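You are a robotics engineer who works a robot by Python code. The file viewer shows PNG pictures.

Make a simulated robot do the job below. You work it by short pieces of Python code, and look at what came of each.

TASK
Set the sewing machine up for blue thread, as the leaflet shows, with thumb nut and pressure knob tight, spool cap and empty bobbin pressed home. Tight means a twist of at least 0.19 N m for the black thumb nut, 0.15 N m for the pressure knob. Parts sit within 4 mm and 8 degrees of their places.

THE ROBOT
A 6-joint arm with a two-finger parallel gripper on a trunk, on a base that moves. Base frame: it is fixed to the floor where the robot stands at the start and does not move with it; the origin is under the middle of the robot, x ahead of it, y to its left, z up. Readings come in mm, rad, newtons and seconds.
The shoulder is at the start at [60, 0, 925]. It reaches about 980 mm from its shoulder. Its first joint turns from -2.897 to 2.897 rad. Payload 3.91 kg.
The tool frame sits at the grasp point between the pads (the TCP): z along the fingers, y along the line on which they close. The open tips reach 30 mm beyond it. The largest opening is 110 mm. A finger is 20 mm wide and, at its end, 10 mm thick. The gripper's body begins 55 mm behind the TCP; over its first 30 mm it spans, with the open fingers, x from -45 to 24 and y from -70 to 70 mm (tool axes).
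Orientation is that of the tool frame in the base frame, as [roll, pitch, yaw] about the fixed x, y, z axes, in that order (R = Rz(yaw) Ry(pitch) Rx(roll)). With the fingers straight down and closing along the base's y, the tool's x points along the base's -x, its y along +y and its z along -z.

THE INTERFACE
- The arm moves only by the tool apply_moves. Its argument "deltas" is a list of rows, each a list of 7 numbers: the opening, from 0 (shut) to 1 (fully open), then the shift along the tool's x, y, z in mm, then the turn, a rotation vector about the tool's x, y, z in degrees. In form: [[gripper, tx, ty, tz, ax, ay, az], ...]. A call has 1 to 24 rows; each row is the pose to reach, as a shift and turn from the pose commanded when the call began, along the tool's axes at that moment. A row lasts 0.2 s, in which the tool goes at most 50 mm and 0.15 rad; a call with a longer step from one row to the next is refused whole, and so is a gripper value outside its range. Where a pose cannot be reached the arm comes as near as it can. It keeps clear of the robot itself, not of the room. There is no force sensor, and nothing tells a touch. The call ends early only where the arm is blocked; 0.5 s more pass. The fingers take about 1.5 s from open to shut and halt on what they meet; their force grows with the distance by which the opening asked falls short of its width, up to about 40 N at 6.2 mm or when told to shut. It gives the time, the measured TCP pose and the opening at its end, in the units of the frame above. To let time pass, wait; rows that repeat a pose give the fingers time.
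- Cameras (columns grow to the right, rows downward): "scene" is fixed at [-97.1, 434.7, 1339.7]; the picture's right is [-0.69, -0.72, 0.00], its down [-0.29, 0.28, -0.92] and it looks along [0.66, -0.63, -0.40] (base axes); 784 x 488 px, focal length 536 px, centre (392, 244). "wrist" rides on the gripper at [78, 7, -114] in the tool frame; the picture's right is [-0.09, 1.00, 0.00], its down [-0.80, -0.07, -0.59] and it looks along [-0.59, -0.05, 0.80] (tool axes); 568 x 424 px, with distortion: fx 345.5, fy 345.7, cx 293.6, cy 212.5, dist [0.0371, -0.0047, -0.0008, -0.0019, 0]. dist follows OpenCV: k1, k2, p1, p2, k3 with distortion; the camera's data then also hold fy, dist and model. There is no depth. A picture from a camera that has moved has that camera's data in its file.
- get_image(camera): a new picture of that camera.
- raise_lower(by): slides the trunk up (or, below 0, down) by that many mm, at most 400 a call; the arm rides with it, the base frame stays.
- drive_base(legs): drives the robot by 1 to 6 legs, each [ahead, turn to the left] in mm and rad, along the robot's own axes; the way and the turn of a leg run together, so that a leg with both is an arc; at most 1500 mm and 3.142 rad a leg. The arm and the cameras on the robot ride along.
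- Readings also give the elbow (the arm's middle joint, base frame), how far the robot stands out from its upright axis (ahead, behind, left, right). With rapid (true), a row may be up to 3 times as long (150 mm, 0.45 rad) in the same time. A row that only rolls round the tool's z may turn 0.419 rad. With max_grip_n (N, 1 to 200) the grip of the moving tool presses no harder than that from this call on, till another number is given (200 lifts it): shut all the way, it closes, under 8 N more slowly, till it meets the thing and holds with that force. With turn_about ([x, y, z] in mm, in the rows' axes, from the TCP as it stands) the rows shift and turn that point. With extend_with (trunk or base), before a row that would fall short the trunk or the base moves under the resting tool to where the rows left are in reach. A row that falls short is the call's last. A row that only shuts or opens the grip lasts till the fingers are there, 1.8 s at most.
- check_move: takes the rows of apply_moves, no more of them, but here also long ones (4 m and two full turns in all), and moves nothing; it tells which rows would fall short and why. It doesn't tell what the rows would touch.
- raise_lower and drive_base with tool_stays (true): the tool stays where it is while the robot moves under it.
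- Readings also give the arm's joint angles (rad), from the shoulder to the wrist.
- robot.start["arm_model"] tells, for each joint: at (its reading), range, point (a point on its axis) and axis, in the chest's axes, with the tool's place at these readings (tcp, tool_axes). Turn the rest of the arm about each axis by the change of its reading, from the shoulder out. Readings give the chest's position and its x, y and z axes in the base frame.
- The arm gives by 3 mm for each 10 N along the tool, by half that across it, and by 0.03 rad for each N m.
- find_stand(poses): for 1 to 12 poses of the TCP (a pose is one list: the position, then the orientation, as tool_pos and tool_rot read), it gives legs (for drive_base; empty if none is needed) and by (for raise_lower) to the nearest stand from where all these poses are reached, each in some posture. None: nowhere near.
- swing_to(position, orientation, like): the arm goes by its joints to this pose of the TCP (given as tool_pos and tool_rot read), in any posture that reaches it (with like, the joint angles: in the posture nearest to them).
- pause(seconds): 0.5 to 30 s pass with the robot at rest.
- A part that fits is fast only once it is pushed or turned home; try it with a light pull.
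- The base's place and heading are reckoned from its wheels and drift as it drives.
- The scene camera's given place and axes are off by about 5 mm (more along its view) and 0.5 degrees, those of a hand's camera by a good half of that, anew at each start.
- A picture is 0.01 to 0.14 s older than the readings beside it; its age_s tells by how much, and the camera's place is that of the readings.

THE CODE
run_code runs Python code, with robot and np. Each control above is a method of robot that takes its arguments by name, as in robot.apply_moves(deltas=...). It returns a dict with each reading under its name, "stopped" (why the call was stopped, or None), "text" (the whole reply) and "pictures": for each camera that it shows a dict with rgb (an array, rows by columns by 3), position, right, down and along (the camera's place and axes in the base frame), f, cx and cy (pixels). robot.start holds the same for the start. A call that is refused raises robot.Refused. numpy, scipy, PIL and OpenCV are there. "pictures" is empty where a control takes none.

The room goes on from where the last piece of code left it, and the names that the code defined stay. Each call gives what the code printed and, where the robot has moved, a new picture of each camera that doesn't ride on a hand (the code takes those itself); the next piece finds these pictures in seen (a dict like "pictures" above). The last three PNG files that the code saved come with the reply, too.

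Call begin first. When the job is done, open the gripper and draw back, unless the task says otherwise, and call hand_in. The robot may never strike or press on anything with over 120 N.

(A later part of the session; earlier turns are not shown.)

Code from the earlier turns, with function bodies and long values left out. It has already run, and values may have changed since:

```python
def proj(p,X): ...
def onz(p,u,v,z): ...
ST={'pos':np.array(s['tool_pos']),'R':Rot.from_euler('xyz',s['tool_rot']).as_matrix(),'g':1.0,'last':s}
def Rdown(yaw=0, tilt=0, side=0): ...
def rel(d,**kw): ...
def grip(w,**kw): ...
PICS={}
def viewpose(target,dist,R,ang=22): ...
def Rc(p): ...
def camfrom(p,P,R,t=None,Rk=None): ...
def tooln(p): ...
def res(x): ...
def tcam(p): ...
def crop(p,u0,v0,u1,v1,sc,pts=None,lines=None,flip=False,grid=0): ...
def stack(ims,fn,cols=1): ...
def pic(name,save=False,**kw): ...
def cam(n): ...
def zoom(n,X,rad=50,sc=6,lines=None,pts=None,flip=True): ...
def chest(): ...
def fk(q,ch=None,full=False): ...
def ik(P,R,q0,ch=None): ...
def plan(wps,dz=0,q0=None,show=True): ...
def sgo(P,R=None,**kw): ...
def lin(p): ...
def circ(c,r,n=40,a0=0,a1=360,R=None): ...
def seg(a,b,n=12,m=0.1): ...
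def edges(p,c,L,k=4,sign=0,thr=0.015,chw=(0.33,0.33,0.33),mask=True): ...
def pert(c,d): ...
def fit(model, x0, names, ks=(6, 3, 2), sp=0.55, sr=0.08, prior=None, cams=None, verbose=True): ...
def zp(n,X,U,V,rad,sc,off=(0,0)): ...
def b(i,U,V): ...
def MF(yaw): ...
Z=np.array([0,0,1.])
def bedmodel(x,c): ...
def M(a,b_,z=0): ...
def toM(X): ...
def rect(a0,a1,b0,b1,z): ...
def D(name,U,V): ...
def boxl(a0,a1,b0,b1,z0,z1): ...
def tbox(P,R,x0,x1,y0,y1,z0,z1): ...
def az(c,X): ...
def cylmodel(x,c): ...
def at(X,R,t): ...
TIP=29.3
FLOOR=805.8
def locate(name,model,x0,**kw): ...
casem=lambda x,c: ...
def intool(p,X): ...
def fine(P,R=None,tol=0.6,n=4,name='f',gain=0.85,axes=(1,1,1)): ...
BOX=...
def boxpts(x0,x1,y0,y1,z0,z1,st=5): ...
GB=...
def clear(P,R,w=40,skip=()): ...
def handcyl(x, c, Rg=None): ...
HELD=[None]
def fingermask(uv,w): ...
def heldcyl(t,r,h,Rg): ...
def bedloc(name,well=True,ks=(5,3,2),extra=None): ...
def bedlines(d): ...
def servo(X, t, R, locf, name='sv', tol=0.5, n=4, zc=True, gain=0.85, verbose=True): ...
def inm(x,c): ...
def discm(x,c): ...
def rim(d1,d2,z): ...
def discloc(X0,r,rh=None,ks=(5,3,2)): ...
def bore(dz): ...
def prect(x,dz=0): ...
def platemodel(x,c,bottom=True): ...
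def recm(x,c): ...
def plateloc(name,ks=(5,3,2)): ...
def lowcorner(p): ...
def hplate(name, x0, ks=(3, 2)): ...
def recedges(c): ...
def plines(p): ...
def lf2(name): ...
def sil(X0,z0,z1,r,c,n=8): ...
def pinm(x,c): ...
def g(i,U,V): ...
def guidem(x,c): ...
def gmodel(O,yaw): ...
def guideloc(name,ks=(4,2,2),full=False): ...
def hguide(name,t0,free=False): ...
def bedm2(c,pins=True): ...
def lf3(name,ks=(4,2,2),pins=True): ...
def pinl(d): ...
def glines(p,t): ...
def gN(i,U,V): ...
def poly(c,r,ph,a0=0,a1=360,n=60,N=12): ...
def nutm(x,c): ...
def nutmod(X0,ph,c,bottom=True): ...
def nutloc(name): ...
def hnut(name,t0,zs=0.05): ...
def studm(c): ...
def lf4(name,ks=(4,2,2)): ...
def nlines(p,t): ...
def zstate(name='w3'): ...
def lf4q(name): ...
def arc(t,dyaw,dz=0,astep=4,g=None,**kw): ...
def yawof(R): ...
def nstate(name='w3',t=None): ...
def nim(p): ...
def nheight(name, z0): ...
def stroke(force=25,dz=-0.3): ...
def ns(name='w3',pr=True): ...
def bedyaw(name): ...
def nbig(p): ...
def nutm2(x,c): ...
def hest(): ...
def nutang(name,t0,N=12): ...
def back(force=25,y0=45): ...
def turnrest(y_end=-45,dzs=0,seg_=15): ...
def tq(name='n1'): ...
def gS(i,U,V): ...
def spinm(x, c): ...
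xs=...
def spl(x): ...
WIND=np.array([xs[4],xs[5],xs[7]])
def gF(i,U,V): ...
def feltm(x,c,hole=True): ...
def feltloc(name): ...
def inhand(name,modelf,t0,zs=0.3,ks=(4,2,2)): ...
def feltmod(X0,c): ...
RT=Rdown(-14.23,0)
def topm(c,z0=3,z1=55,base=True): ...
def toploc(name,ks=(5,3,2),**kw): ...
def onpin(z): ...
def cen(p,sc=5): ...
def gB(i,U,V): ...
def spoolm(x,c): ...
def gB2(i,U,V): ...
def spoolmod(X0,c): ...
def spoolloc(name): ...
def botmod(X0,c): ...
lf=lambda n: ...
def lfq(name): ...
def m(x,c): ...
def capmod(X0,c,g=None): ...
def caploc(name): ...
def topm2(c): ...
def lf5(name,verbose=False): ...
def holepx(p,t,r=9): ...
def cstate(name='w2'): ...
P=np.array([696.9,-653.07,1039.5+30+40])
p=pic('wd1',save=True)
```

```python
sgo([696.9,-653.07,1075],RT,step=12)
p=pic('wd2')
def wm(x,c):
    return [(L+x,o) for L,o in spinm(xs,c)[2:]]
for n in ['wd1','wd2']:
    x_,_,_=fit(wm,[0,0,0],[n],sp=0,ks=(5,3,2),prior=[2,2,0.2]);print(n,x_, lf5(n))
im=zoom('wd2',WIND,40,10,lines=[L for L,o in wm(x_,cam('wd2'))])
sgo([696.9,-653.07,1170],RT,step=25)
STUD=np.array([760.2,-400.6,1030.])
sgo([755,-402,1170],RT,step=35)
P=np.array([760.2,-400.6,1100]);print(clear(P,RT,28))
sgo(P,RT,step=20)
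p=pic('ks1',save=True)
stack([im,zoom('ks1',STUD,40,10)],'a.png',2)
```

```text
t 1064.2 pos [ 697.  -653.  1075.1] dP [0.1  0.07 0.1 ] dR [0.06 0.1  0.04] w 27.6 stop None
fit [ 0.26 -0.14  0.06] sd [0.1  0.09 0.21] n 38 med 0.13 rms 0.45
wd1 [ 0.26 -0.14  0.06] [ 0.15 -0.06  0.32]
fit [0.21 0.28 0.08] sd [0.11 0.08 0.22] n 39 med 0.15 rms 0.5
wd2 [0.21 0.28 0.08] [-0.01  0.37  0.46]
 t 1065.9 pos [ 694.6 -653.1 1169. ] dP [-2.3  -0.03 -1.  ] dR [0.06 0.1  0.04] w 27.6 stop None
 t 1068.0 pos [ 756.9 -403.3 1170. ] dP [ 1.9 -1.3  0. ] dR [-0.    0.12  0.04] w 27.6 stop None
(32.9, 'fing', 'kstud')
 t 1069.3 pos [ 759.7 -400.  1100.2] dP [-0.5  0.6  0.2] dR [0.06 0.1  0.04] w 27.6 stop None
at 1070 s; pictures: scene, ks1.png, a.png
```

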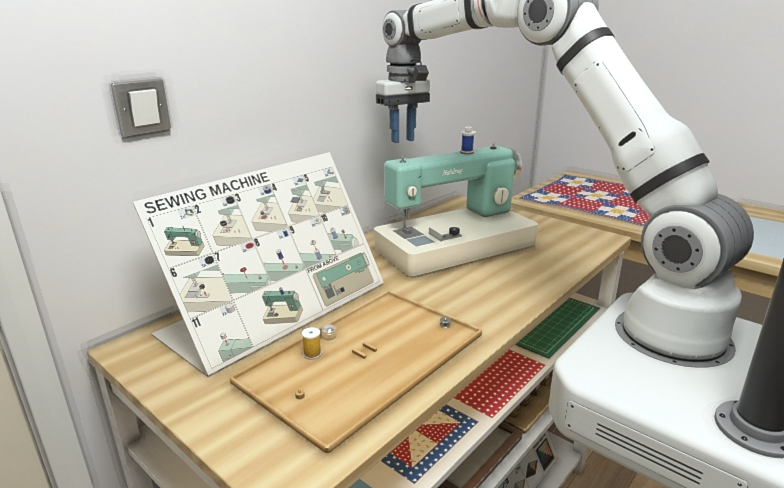

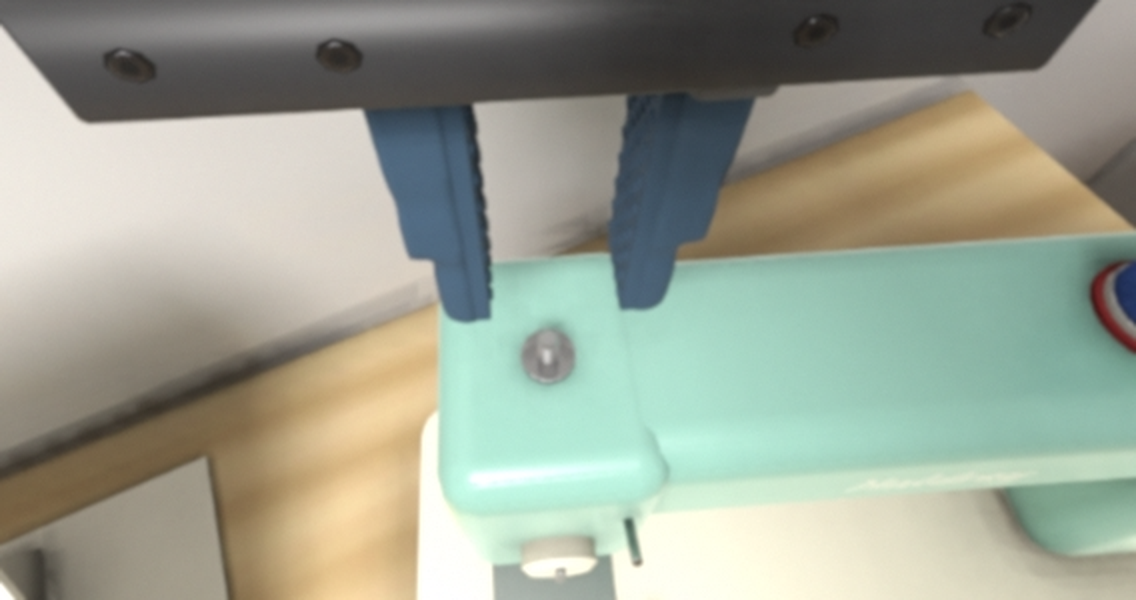

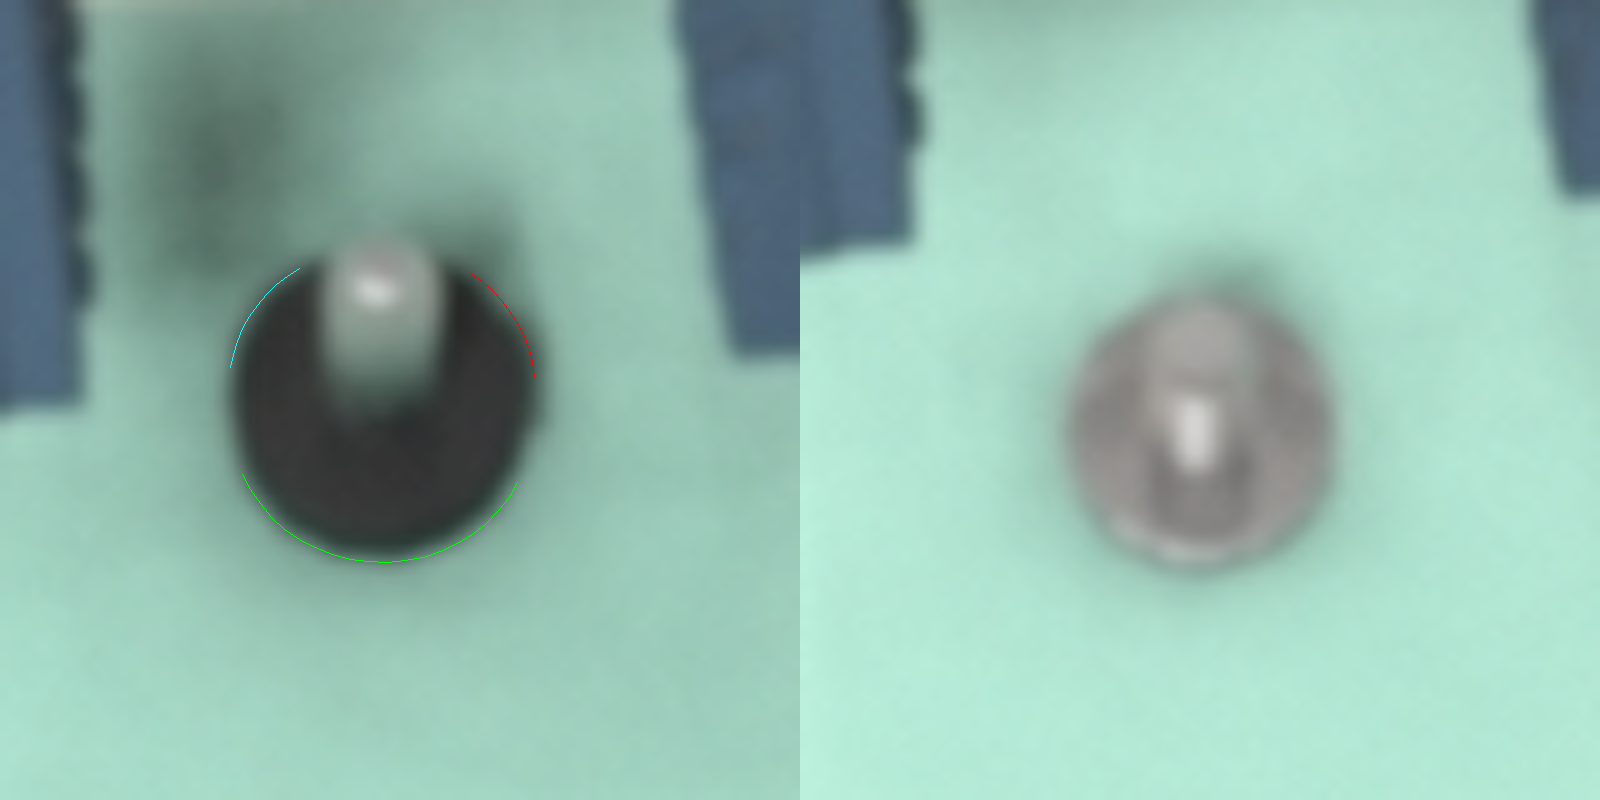

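```python
c=cam('ks1')
def unflip(x,y): return (568-1-(x-0.5)/2, 300-1-(y-0.5)/2)
for xy in [(0,475),(200,385),(420,298),(610,238),(735,185),(965,90)]:
    print(xy,onz(c,*unflip(*xy),800.))
for xy in [(208,458),(228,598),(0,543)]:
    print(xy,onz(c,*unflip(*xy),801.))
print({k:(np.min(v,0),np.max(v,0)) for k,v in GB.items()})
print(BOX)
```

```text
(0, 475) [ 879.97 -123.6   800.  ]
(200, 385) [ 896.05 -227.92  800.  ]
(420, 298) [ 909.33 -365.36  800.  ]
(610, 238) [ 911.78 -501.18  800.  ]
(735, 185) [ 924.68 -605.7   800.  ]
(965, 90) [ 950.56 -827.11  800.  ]
(208, 458) [ 850.63 -231.07  801.  ]
(228, 598) [ 777.72 -238.02  801.  ]
(0, 543) [ 842.96 -128.55  801.  ]
{'body': (array([ -24.,  -59., -102.]), array([ 24.,  59., -55.])), 'side': (array([ -45.,  -35., -112.]), array([-24.,  35., -58.])), 'flange': (array([ -38.84,  -38.96, -170.  ]), array([  39.  ,   38.96, -104.  ])), 'ball': (array([ -51.79,  -51.95, -250.  ]), array([  52.  ,   51.95, -170.  ])), 'cam': (array([  36.,  -12., -145.]), array([ 104.,   26., -100.]))}
{'head': (44, 120, -33, 33, 64, 166), 'arm': (47.5, 116, 33, 300, 109, 166), 'col': (38, 126, 210, 300, 0, 150), 'dial': (34, 44, -14, 14, 92, 120), 'lever': (31.5, 44, 17, 23, 132, 144), 'bigdial': (28, 38, 228, 280, 35, 90), 'foot': (50, 95, -9, 9, 0, 64), 'spin': (78, 86, 177, 185, 166, 228), 'wind': (74, 90, 249, 265, 166, 182), 'kstud': (78, 86, -4, 4, 166, 180)}
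at 1070 s; pictures: none, as the robot has not moved
```

```python
grip(50,quiet=True)
sgo([760.2,-400.6,1076],RT,step=12,quiet=True);pic('ks2')
for nm,yw in [('ks3',-14.23-70),('ks4',-14.23+70)]:
    R_=Rdown(yw,0);print(clear(ST['pos'],R_,50))
    sgo([760.2,-400.6,1076],R_,quiet=True);p=pic(nm);print(p['q'])
sgo([760.2,-400.6,1100],RT,quiet=True)
R_=Rdown(-14.23,30)
P=viewpose(STUD,175,R_,ang=22);print(P,clear(P,R_,50),plan([(P,R_)],show=False)[0])
stack([zoom(n,STUD,30,10) for n in ['ks1','ks2','ks3','ks4']],'a.png',2)
```

```text
(21.3, 'fing', 'kstud')
[0.166, 0.656, 0.0, 1.164, 0.002, 1.323, 1.407]
(21.2, 'fing', 'kstud')
[0.162, 0.658, 0.0, 1.159, -0.003, 1.326, -1.031]
[ 746.83 -399.01 1078.01] (21.5, 'fing', 'kstud') True
at 1082 s; pictures: scene, a.png
```

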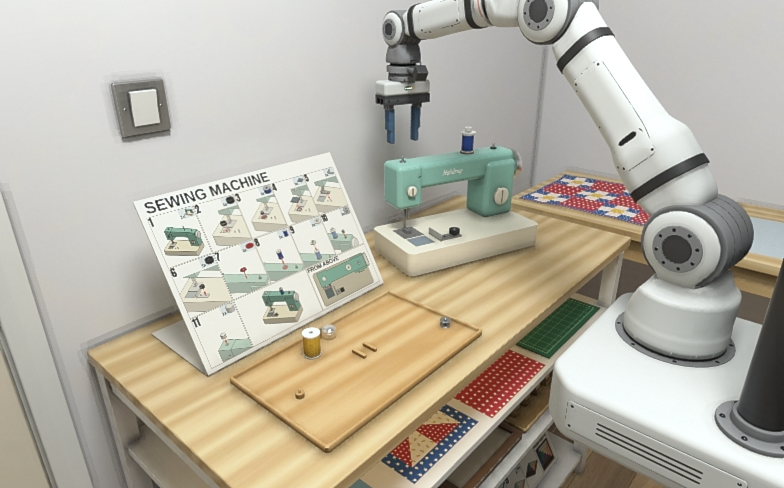

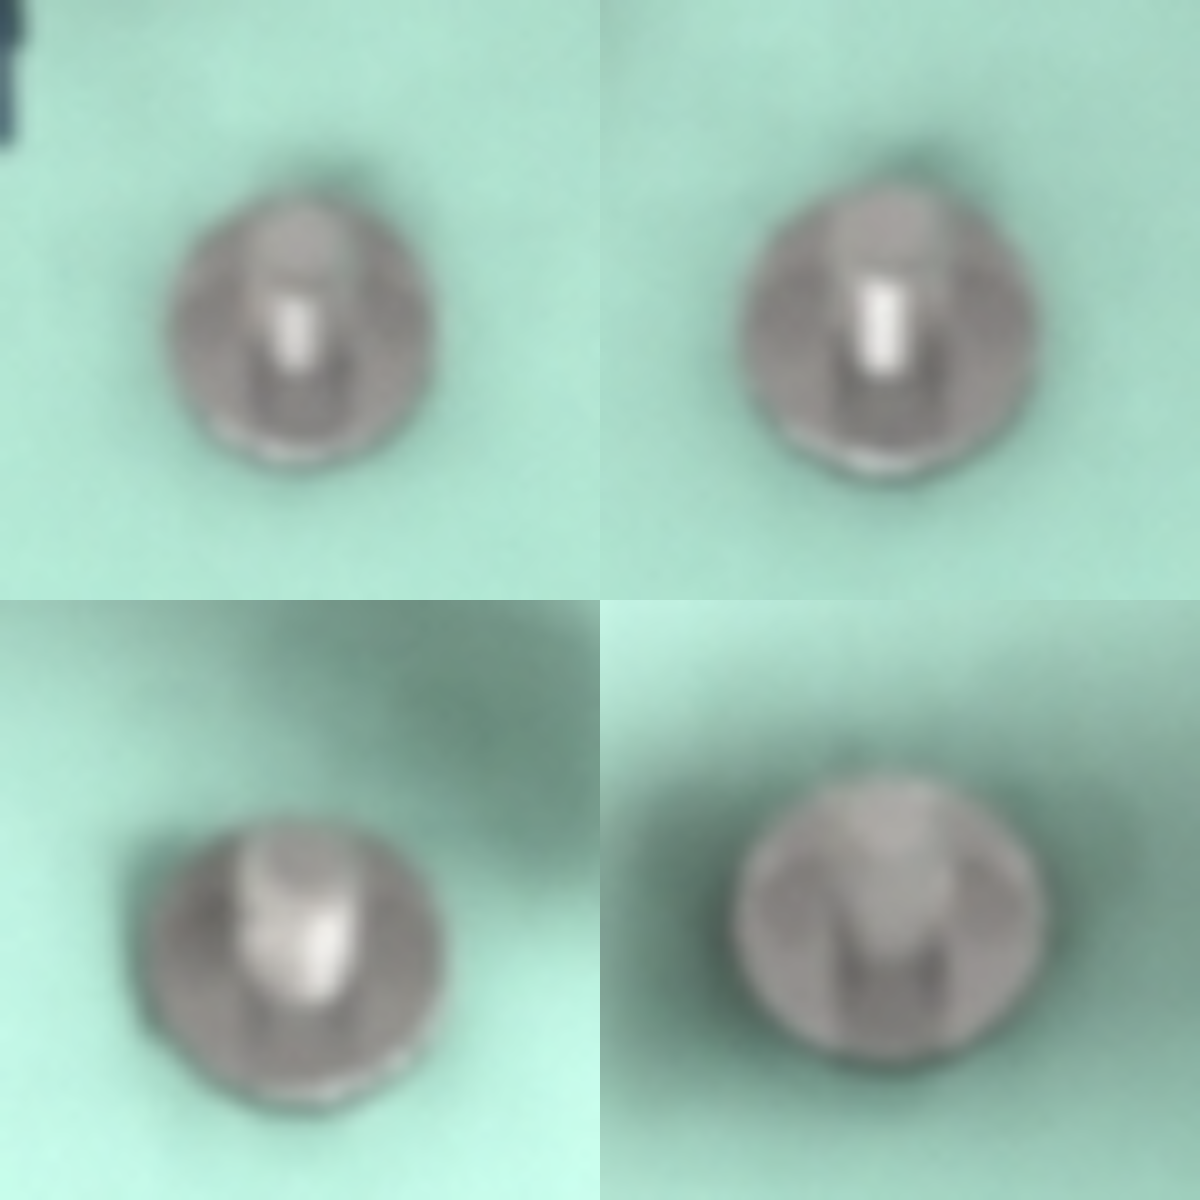

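```python
R_=Rdown(-14.23,35)
P=viewpose(STUD,175,R_,ang=22);print(P,clear(P,R_,50),plan([(P,R_)],show=False)[0])
sgo(P+[0,0,15],R_,quiet=True);sgo(P,R_,quiet=True);p=pic('ks5');print(p['q'])
stack([zoom(n,STUD,30,14) for n in ['ks5']],'a.png',1)
```

```text
[ 742.82 -398.   1076.67] (21.5, 'fing', 'kstud') True
[0.12, 0.349, 0.0, 1.763, -0.304, 0.452, 0.468]
at 1084 s; pictures: scene, a.png
```

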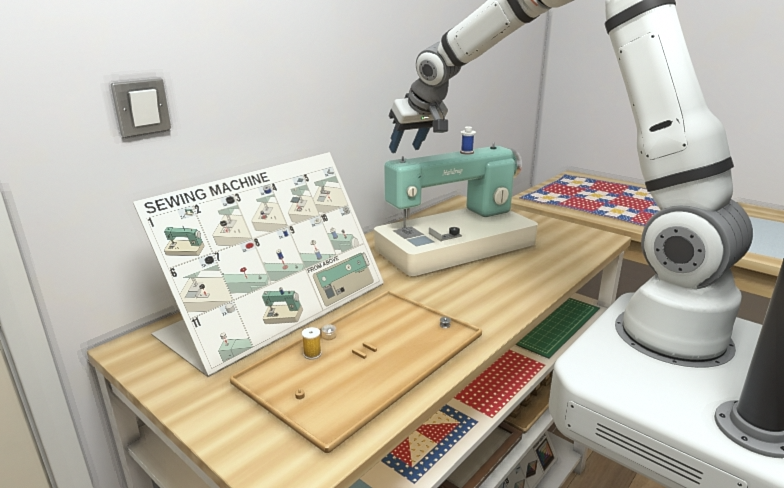

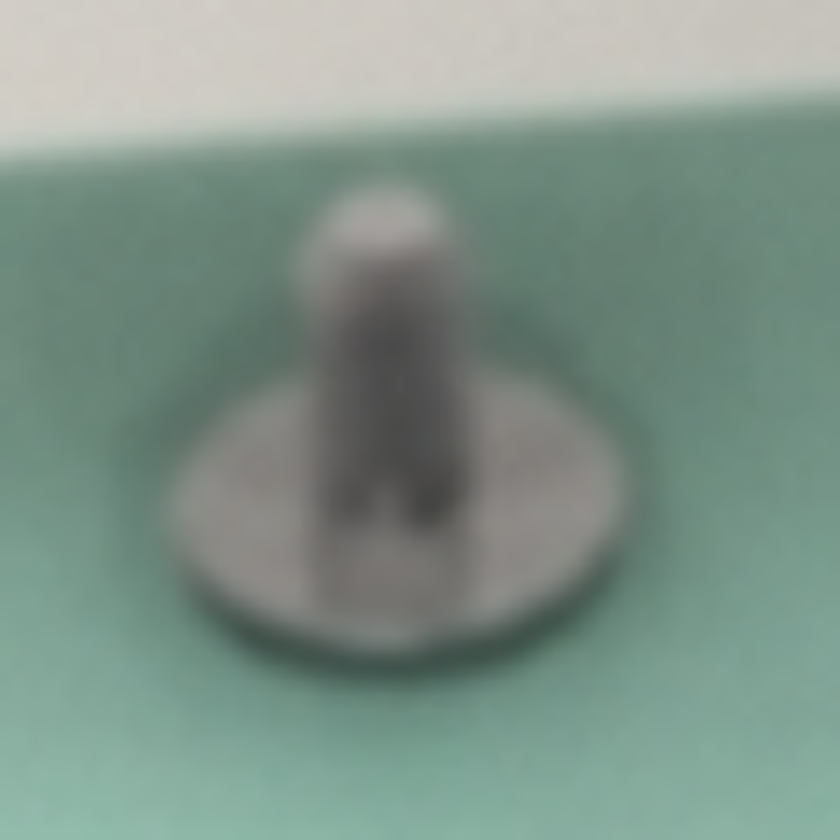

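```python
sgo(ST['pos']+[0,0,40],quiet=True);sgo([720,-390,1150],RT,quiet=True)
CH=(-1,1,0)
def ksm(x,c):
    a=az(c,STUD)
    out=[(circ([x[0],x[1],x[4]],x[2],20,a-70,a+70),{'chw':CH,'thr':0.005})]
    out.append((circ([x[0],x[1],x[3]],x[2],12,a+90,a+145),{'chw':CH,'thr':0.005}));out.append((circ([x[0],x[1],x[3]],x[2],12,a-145,a-90),{'chw':CH,'thr':0.005}))
    return out
names=['ks1','ks2','ks3','ks4','ks5']
xk,cs,dv=fit(ksm,[760.2,-400.6,8,1024.8,1023.3],names,ks=(4,3,2),prior=[3,3,2,3,3])
print(dv[:,:3])
ims=[]
for n,c in zip(names,cs):
    c=dict(c);c['rgb']=PICS[n]['rgb']
    ims.append(zoom(c,STUD,28,10,lines=[L for L,o in ksm(xk,c)]+[circ([xk[0],xk[1],1035.5],2.2),circ([xk[0],xk[1],1034.5],3),circ([xk[0],xk[1],xk[3]],3)]))
stack(ims,'a.png',3)
```

```text
fit [ 760.02 -400.3     7.87 1026.13 1024.02] sd [0.46 0.35 0.05 0.77 0.77] n 217 med 0.09 rms 0.27
[[ 0.45  0.65 -0.12]
 [-0.09  0.21 -0.4 ]
 [ 0.39 -1.4  -0.14]
 [-0.33 -0.11  0.57]
 [-0.34 -0.    0.12]]
at 1087 s; pictures: scene, a.png
```

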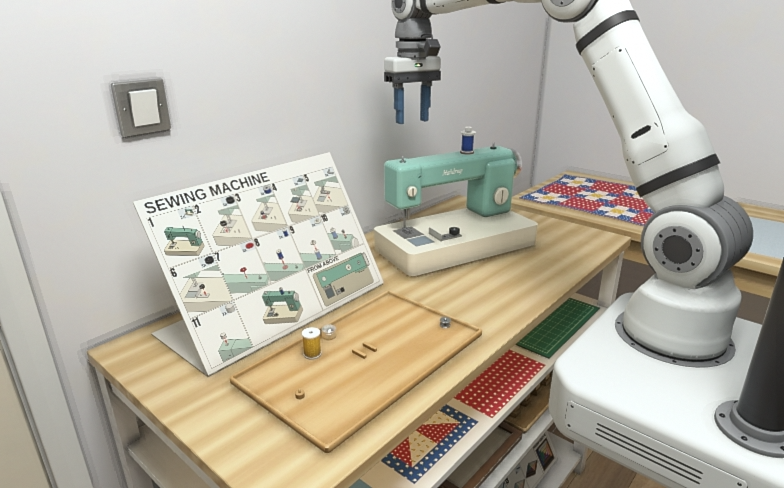

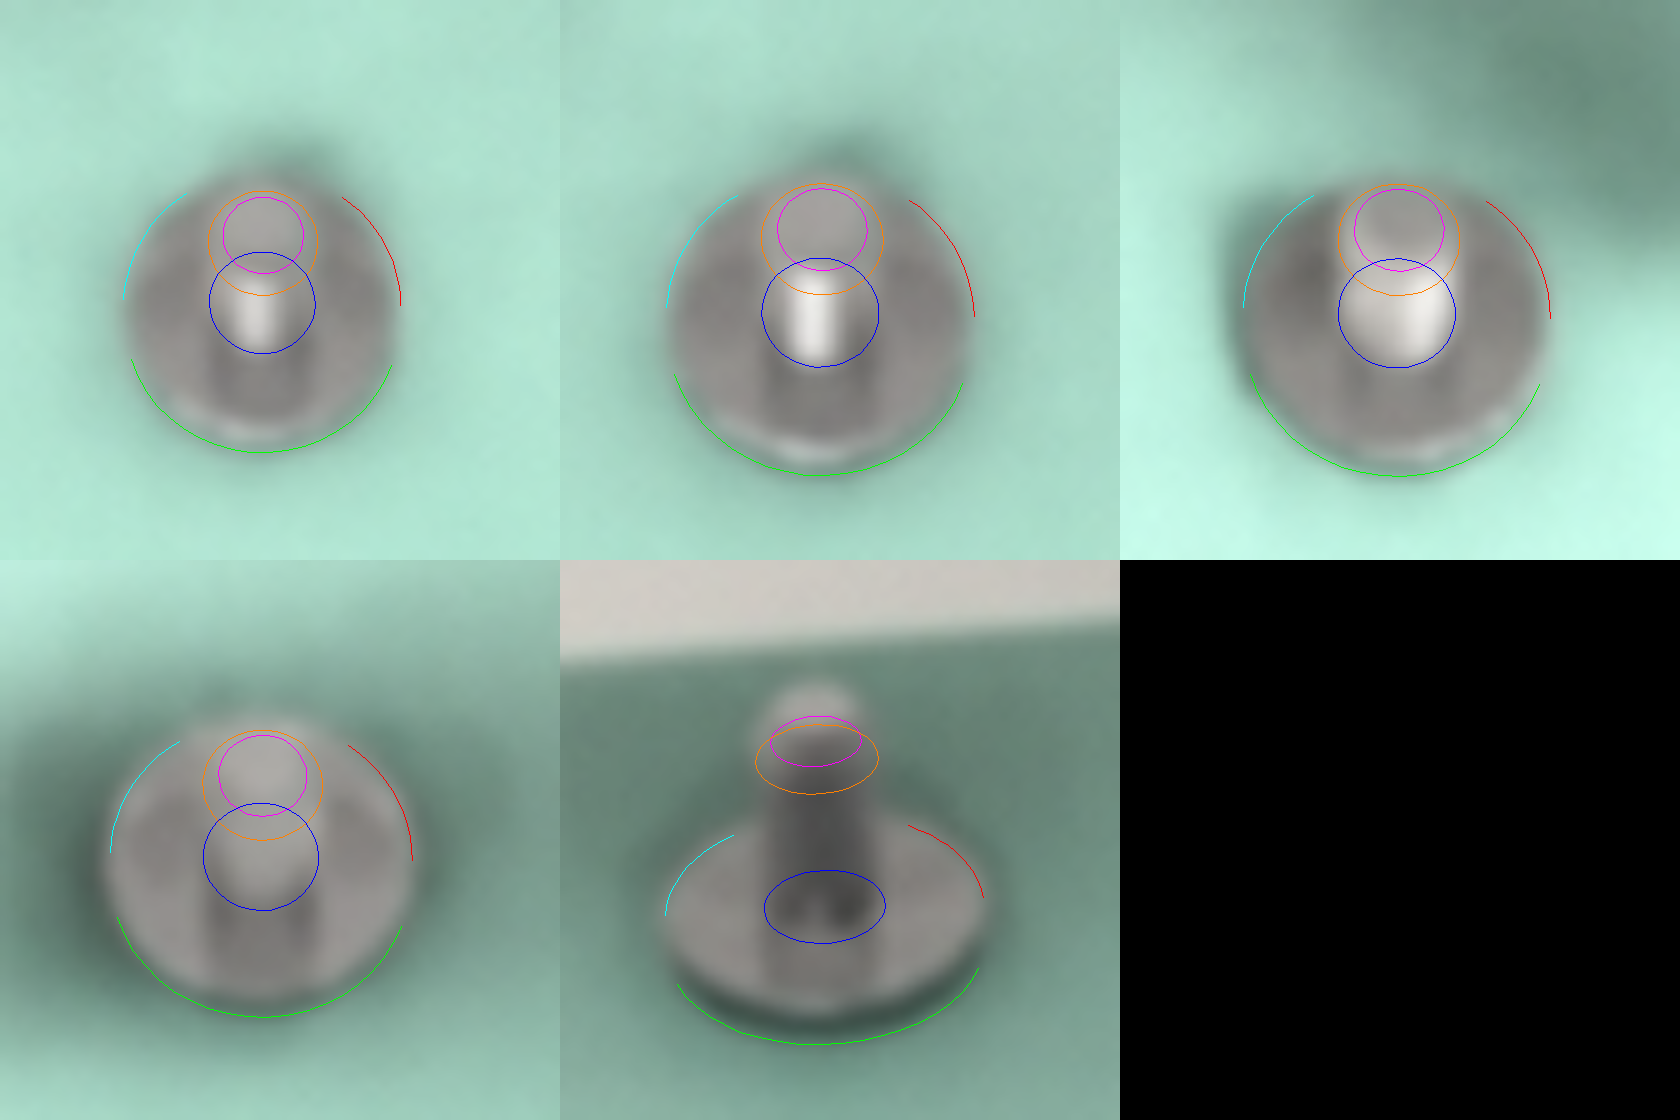

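```python
KST=np.array([760.0,-400.3,1026.0]);KTOP=1037.2
sgo([540,-330,1160],RT,quiet=True)
EB=np.array([456.5,-219.6,816.85])
R0=Rdown(0,0)
sgo([456,-219,1000],R0,quiet=True)
sgo([456.5,-219.6,890],R0,step=25)
p=pic('eb1',save=True);print(p['q'])
stack([zoom('eb1',EB,60,8)],'a.png')
```

```text
t 1091.1 pos [ 457.7 -218.4  891.5] dP [1.2 1.2 1.5] dR [-0.21 -0.11  0.15] w 49.5 stop None
[-0.3, 0.326, 0.0, 2.342, -0.009, 0.473, 0.407]
at 1092 s; pictures: scene, eb1.png, a.png
```

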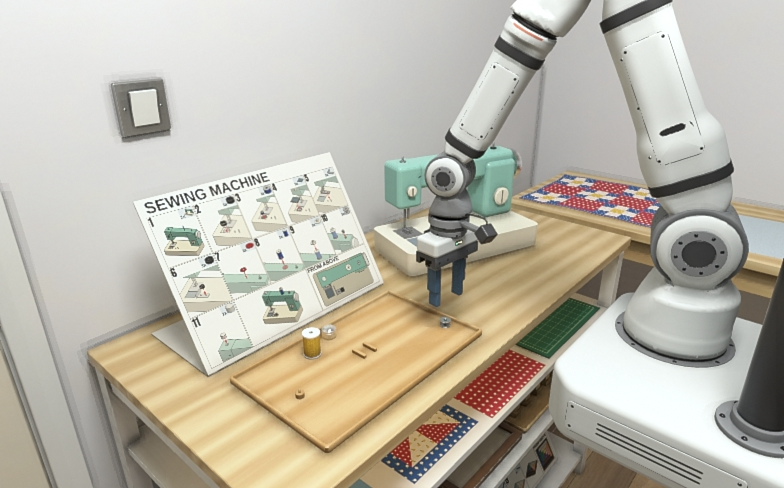

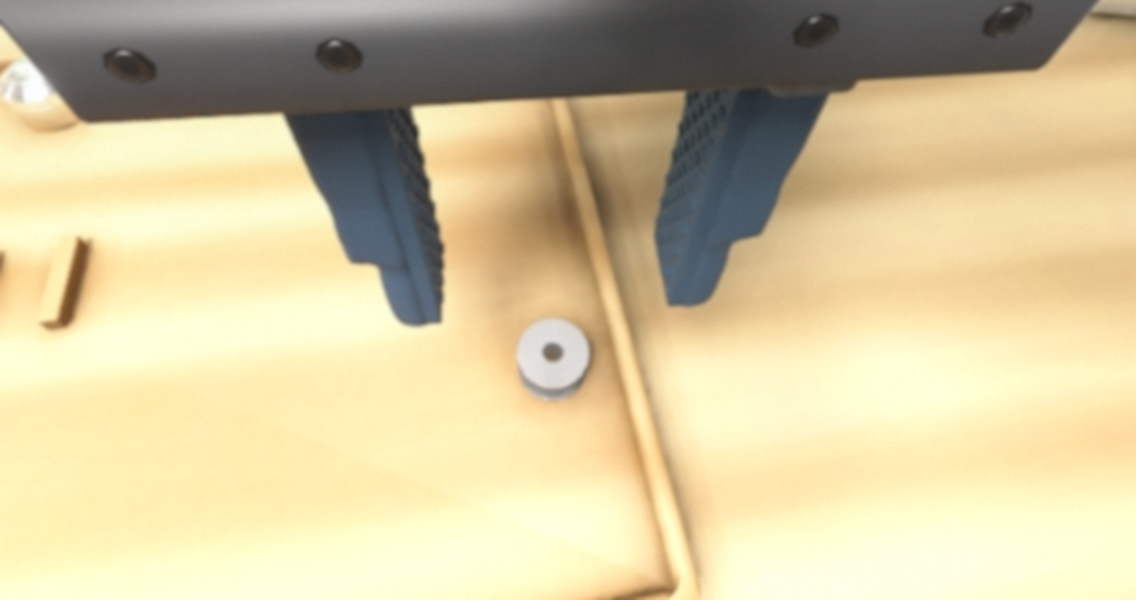

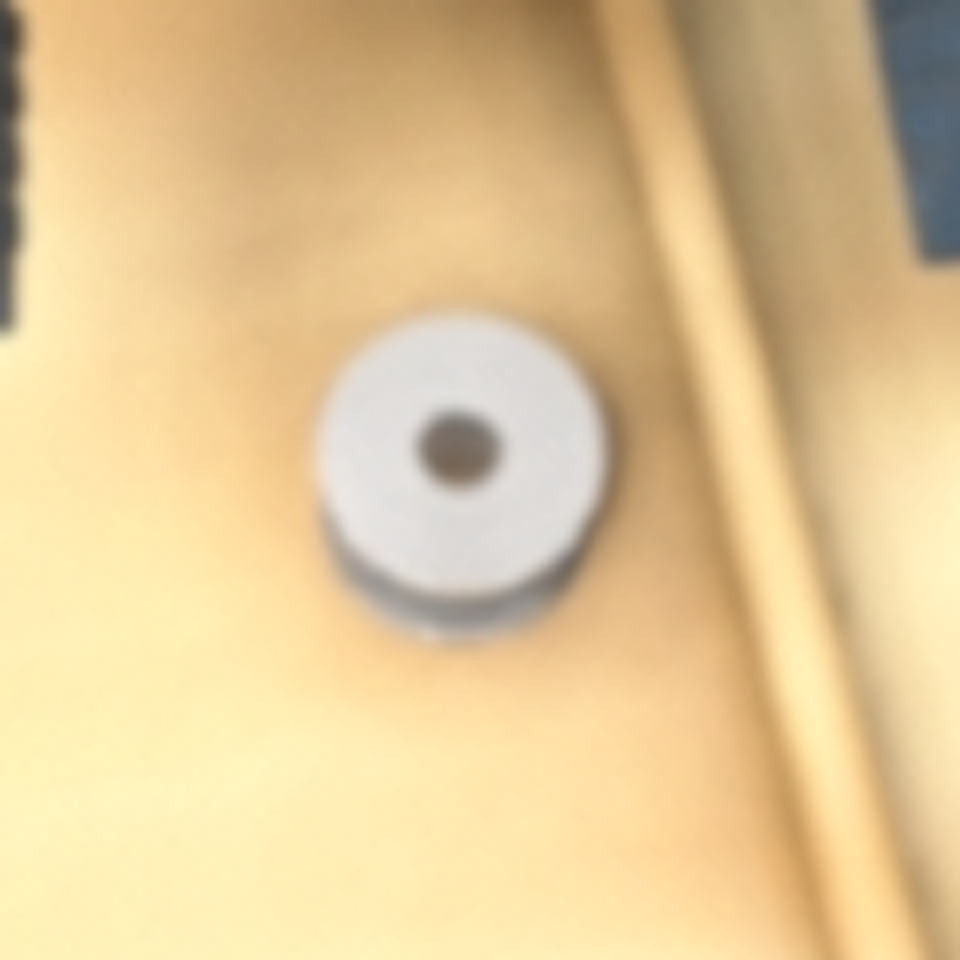

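```python
c=cam('eb1')
d=discloc(EB,10.2,2.95)('eb1');print(d)
EB1=EB+d
pts=[onz(c,*unflip(*xy),813.5) for xy in [(560,110),(622,340),(680,570)]]
for q in pts:print(q)
v=pts[0]-pts[2];print(np.degrees(np.arctan2(v[1],v[0])));v/=np.linalg.norm(v);n_=np.array([-v[1],v[0],0]);print('dist to rim mid',(EB1-pts[1])@n_)
for yw in (94,-86):
    ok,Q=plan([(np.array([456.5,-219.6,890]),Rdown(yw/2,0)),(np.array([456.5,-219.6,890]),Rdown(yw,0)),(np.array([456.5,-219.6,835]),Rdown(yw,0))],show=False);print(yw,ok,np.array(Q)[-1],clear(np.array([456.5,-219.6,835]),Rdown(yw,0),36))
```

```text
[1.91 0.81 0.12]
[ 554.2  -230.01  813.5 ]
[ 461.97 -239.8   813.5 ]
[ 402.83 -245.    813.5 ]
5.65702812247958
dist to rim mid 21.257791107487048
94 True [-0.29  0.47  0.    2.36 -0.    0.31 -1.25  0.  ] (242.3, 'body', 'dial')
-86 True [-0.29  0.47  0.    2.36 -0.    0.31  1.9   0.  ] (242.3, 'body', 'dial')
at 1092 s; pictures: none, as the robot has not moved
```

```python
RE=Rdown(-84.3,0)
grip(34,max_grip_n=200,quiet=True)
sgo([EB1[0],EB1[1],880],RE,quiet=True)
sgo([EB1[0],EB1[1],856],RE,step=12,quiet=True)
EB=np.array([EB1[0],EB1[1],816.85])
tE=np.array([0,0,TIP+0.3-11.05])
loc=discloc(EB,10.2,2.95)
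p,d,e=servo(EB+[0,0,20],tE,RE,loc,name='eb2',tol=0.4,zc=False);print(d,lowcorner(p)-FLOOR,p['q'])
stack([zoom('eb2',EB,70,6,lines=[circ(EB+d,10.2),circ(EB+d,2.95),circ(EB+d-Z*11,10.2)])],'a.png')
```

```text
err [-1.31 -0.22  0.08]
  err [-0.68  0.51  0.3 ]
  err [-0.02 -0.24  0.45]
[-1.69 -0.23  0.71] 20.52407544169955 [-0.297, 0.417, 0.0, 2.353, 0.0, 0.374, 1.869]
at 1098 s; pictures: scene, a.png
```

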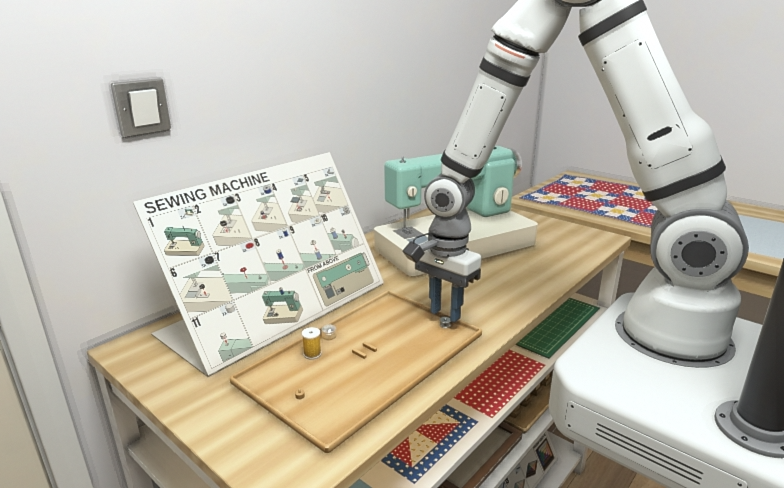

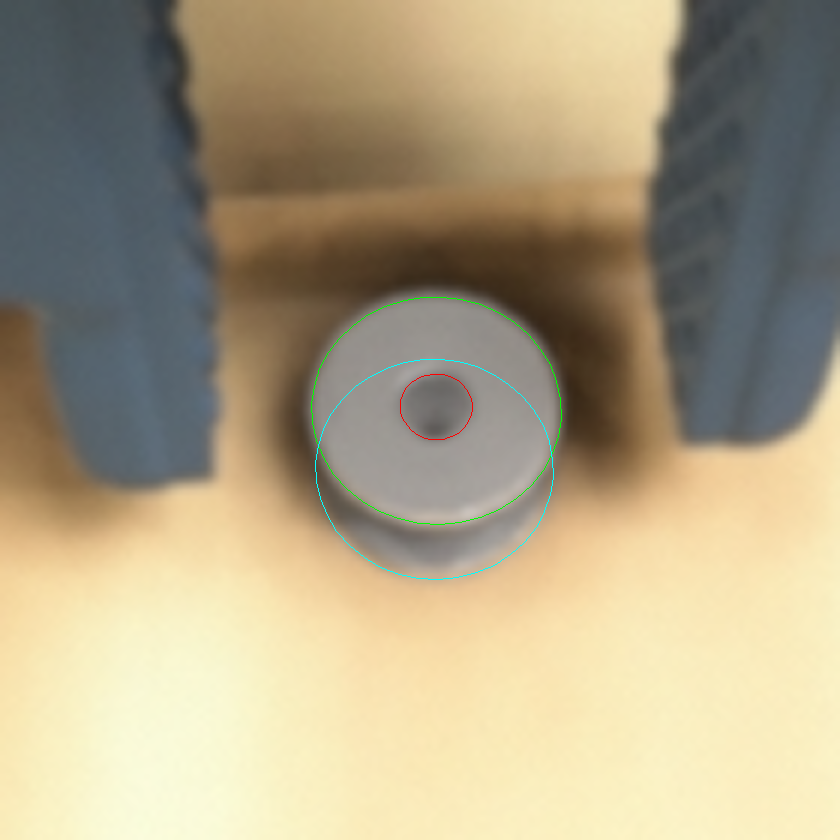

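```python
def discloc2(X0,r,rh=None,ks=(5,3,2),zs=0.15):
    def f(name):
        m=lambda x,c:[(circ(X0+x,r,40),{})]+([(circ(X0+x,rh,20),{'k':3})] if rh else [])
        x_,_,_=fit(m,[0,0,0],[name],sp=0,ks=ks,prior=[2,2,zs],verbose=False);return x_
    return f
EB=EB+np.array([-1.5,-0.2,0]);loc=discloc2(EB,10.3,2.95)
def est(name='eb3'):
    p=pic(name);d=loc(name);t_=intool(p,EB+d);print('bobbin top in tool',t_,'low',round(lowcorner(p)-FLOOR,2),'lag',ST['pos']-p['tool'][0],'w',p['w']);return p,t_
rel([0,0,-14],step=7,quiet=True);p,t_=est()
rel(RE@np.array([t_[0],t_[1],0])*0.7+[0,0,-4],quiet=True);p,t_=est()
```

```text
bobbin top in tool [-0.47  0.45 24.41] low 6.15 lag [0.16 0.3  0.72] w 33.7
bobbin top in tool [-0.95  0.39 21.02] low 2.8 lag [ 1.03 -0.35  0.06] w 33.7
at 1101 s; pictures: scene
```

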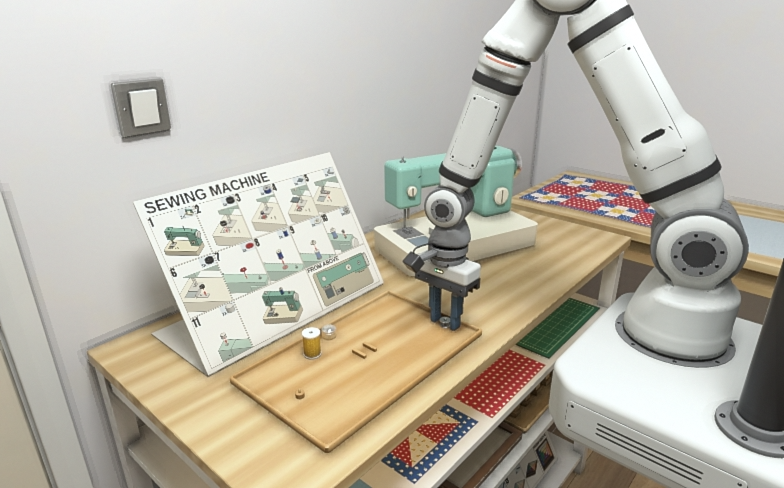

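```python
grip(26,quiet=True)
rel(RE@np.array([-0.4,0.2,0])+[0,0,-1.6],quiet=True);p,t_=est('eb3')
rel([0,0,-0.7],quiet=True);p,t_=est('eb4')
def holepx2(name,X):
    d=loc(name);return proj(cam(name),EB+d)[0]
print(holepx2('eb3',EB),holepx2('eb4',EB))
stack([zoom(n,EB,70,5) for n in ['eb3','eb4']],'a.png',2)
```

```text
bobbin top in tool [-1.17  0.18 19.8 ] low 1.65 lag [ 1.06 -0.7  -0.4 ] w 25.4
bobbin top in tool [-1.16  0.16 19.8 ] low 1.65 lag [ 1.06 -0.7  -1.1 ] w 25.4
[291.98 172.48] [291.95 172.46]
at 1103 s; pictures: scene, a.png
```

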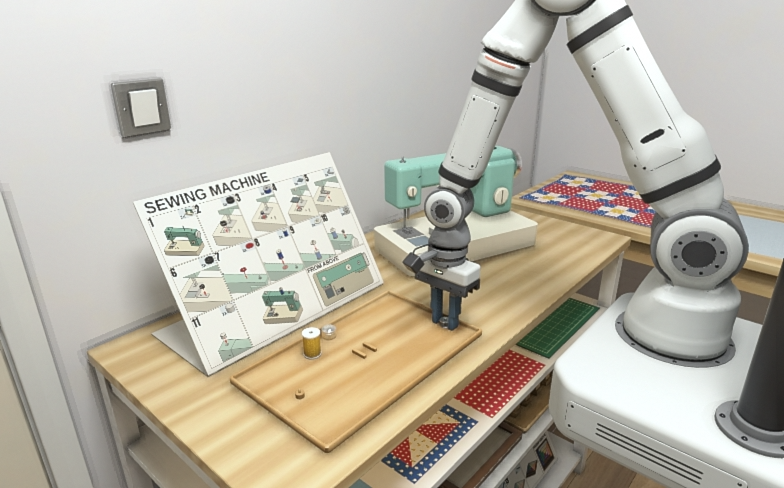

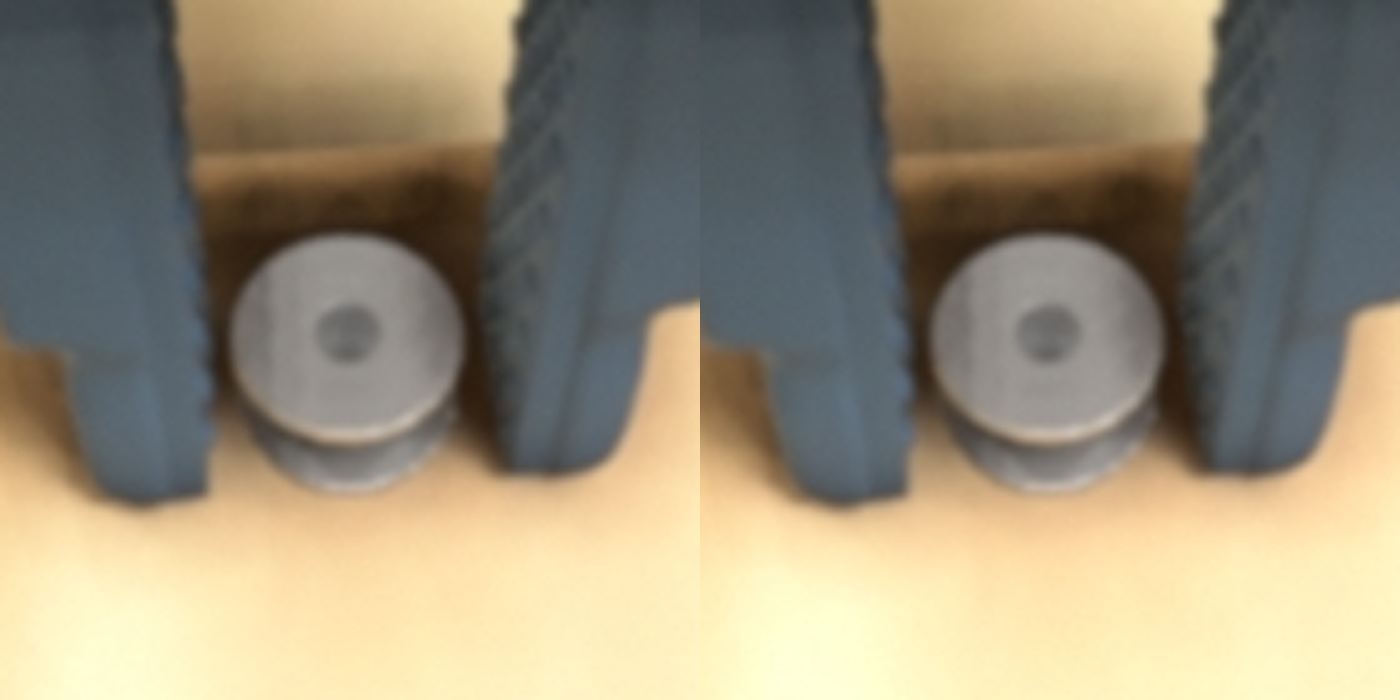

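```python
rel([0,0,-0.9],quiet=True);p,t_=est('eb5');print(holepx2('eb5',EB),p['q'])
```

```text
bobbin top in tool [-0.38  0.85 18.33] low 0.15 lag [ 1.23 -0.02 -0.48] w 25.4
[293.3 172.5] [-0.297, 0.473, 0.0, 2.356, -0.002, 0.316, 1.869]
at 1104 s; pictures: scene
```

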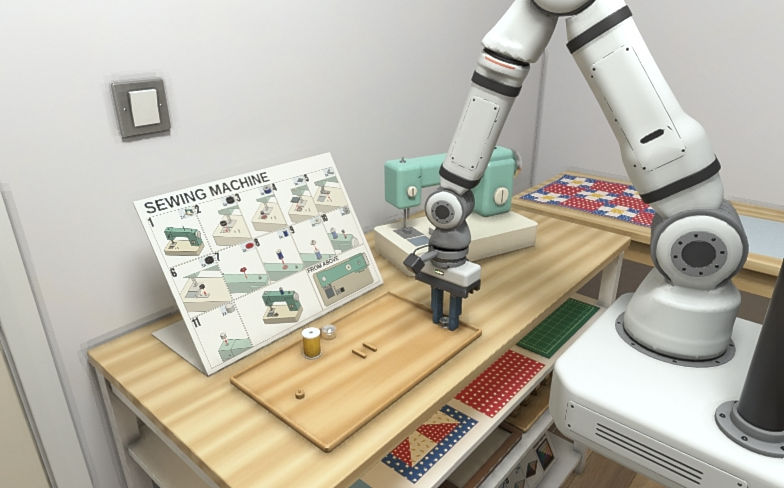

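```python
grip(0,max_grip_n=25);p,t_=est('eb6')
rel([0,0,6],step=3,quiet=True);rel([0,0,40],step=15,quiet=True)
p=pic('eb7');print(p['w'])
X=p['tool'][0]+p['tool'][1]@t_
stack([zoom('eb6',EB,70,5),zoom('eb7',X,70,5,lines=[circ(X,10.3),circ(X-Z*11,10.3),circ(X,2.95)])],'a.png',2)
```

```text
t 1104.9 pos [ 456.  -220.8  834.8] dP [-1.31 -1.58  0.  ] dR [-0.07  0.09  0.04] w 19.2 stop None
bobbin top in tool [ 0.55 -0.24 17.86] low -0.34 lag [0.75 1.12 0.02] w 19.2
19.2
at 1108 s; pictures: scene, a.png
```

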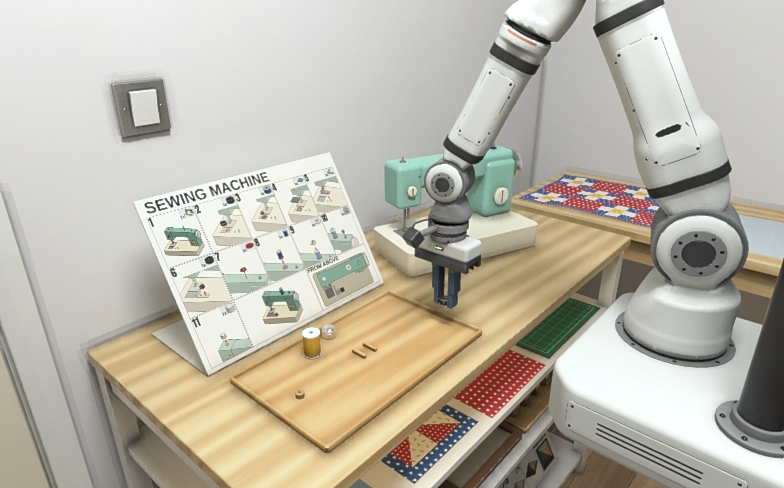

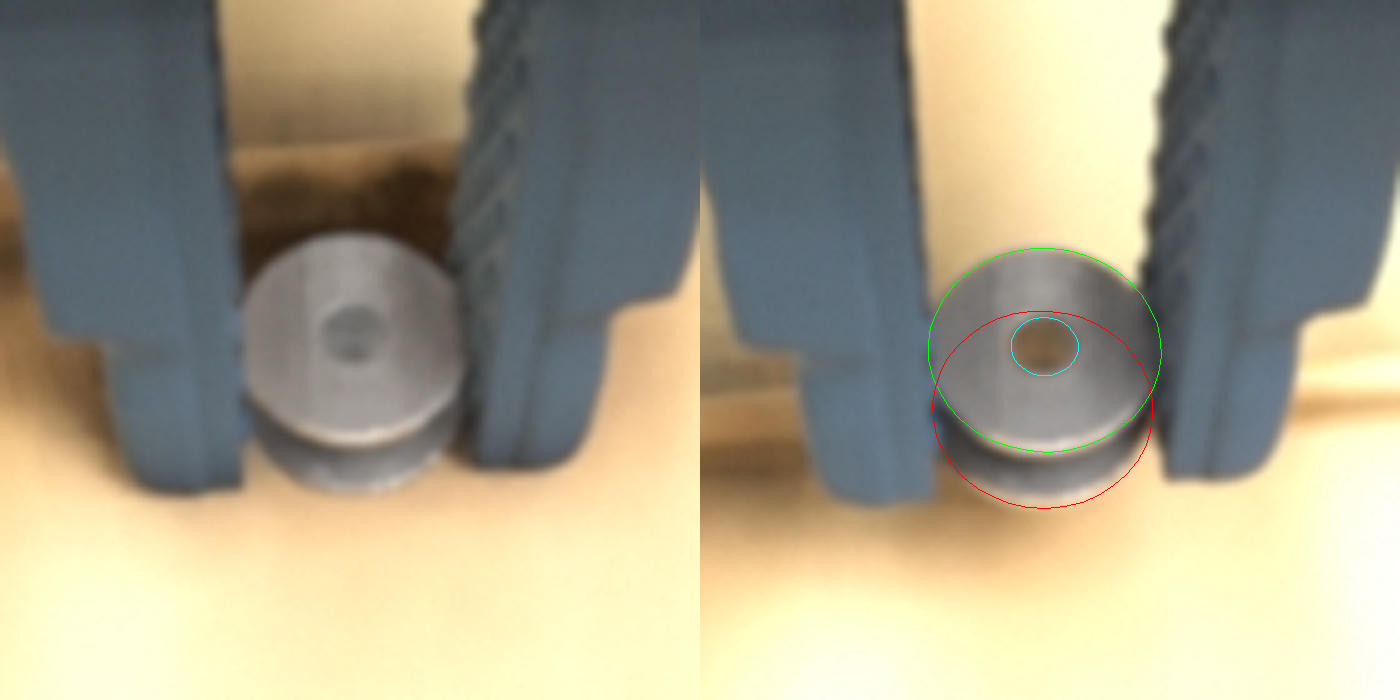

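```python
sgo([456,-225,1000],Rdown(-50,0),quiet=True)
sgo([540,-330,1160],RT,quiet=True)
sgo([640,-640,1160],RT,quiet=True)
sgo([696.9,-653.07,1125],RT,step=20,quiet=True)
sgo([696.9,-653.07,1095],RT,step=12,quiet=True)
p=pic('ew1');print(p['w'],p['q'])
def ebm(O,c):
    a=az(c,O)
    return [(circ(O,2.95,20),{'k':3,'mask':False}),(circ(O,10.25,14,a+130,a+230),{'k':3,'mask':False}),(circ(O-Z*10.8,10.25,12,a-40,a+40),{'k':3,'mask':False})]
for n in ['eb7','ew1']:
    print(inhand(n,ebm,np.array([0.4,-0.2,18.2]),zs=0.2))
tE=inhand('ew1',ebm,np.array([0.4,-0.2,18.2]),zs=0.2)
X=p['tool'][0]+p['tool'][1]@tE
stack([zoom('ew1',X-Z*12,60,8,lines=[L for L,o in ebm(X,cam('ew1'))]+[L for L,o in wm(np.zeros(3),cam('ew1'))])],'a.png',1)
```

```text
19.2 [0.569, 0.665, 0.0, 1.093, -0.003, 1.384, -0.215]
[-0.89 -0.32 19.79]
[-0.22 -0.15 18.62]
at 1116 s; pictures: scene, a.png
```

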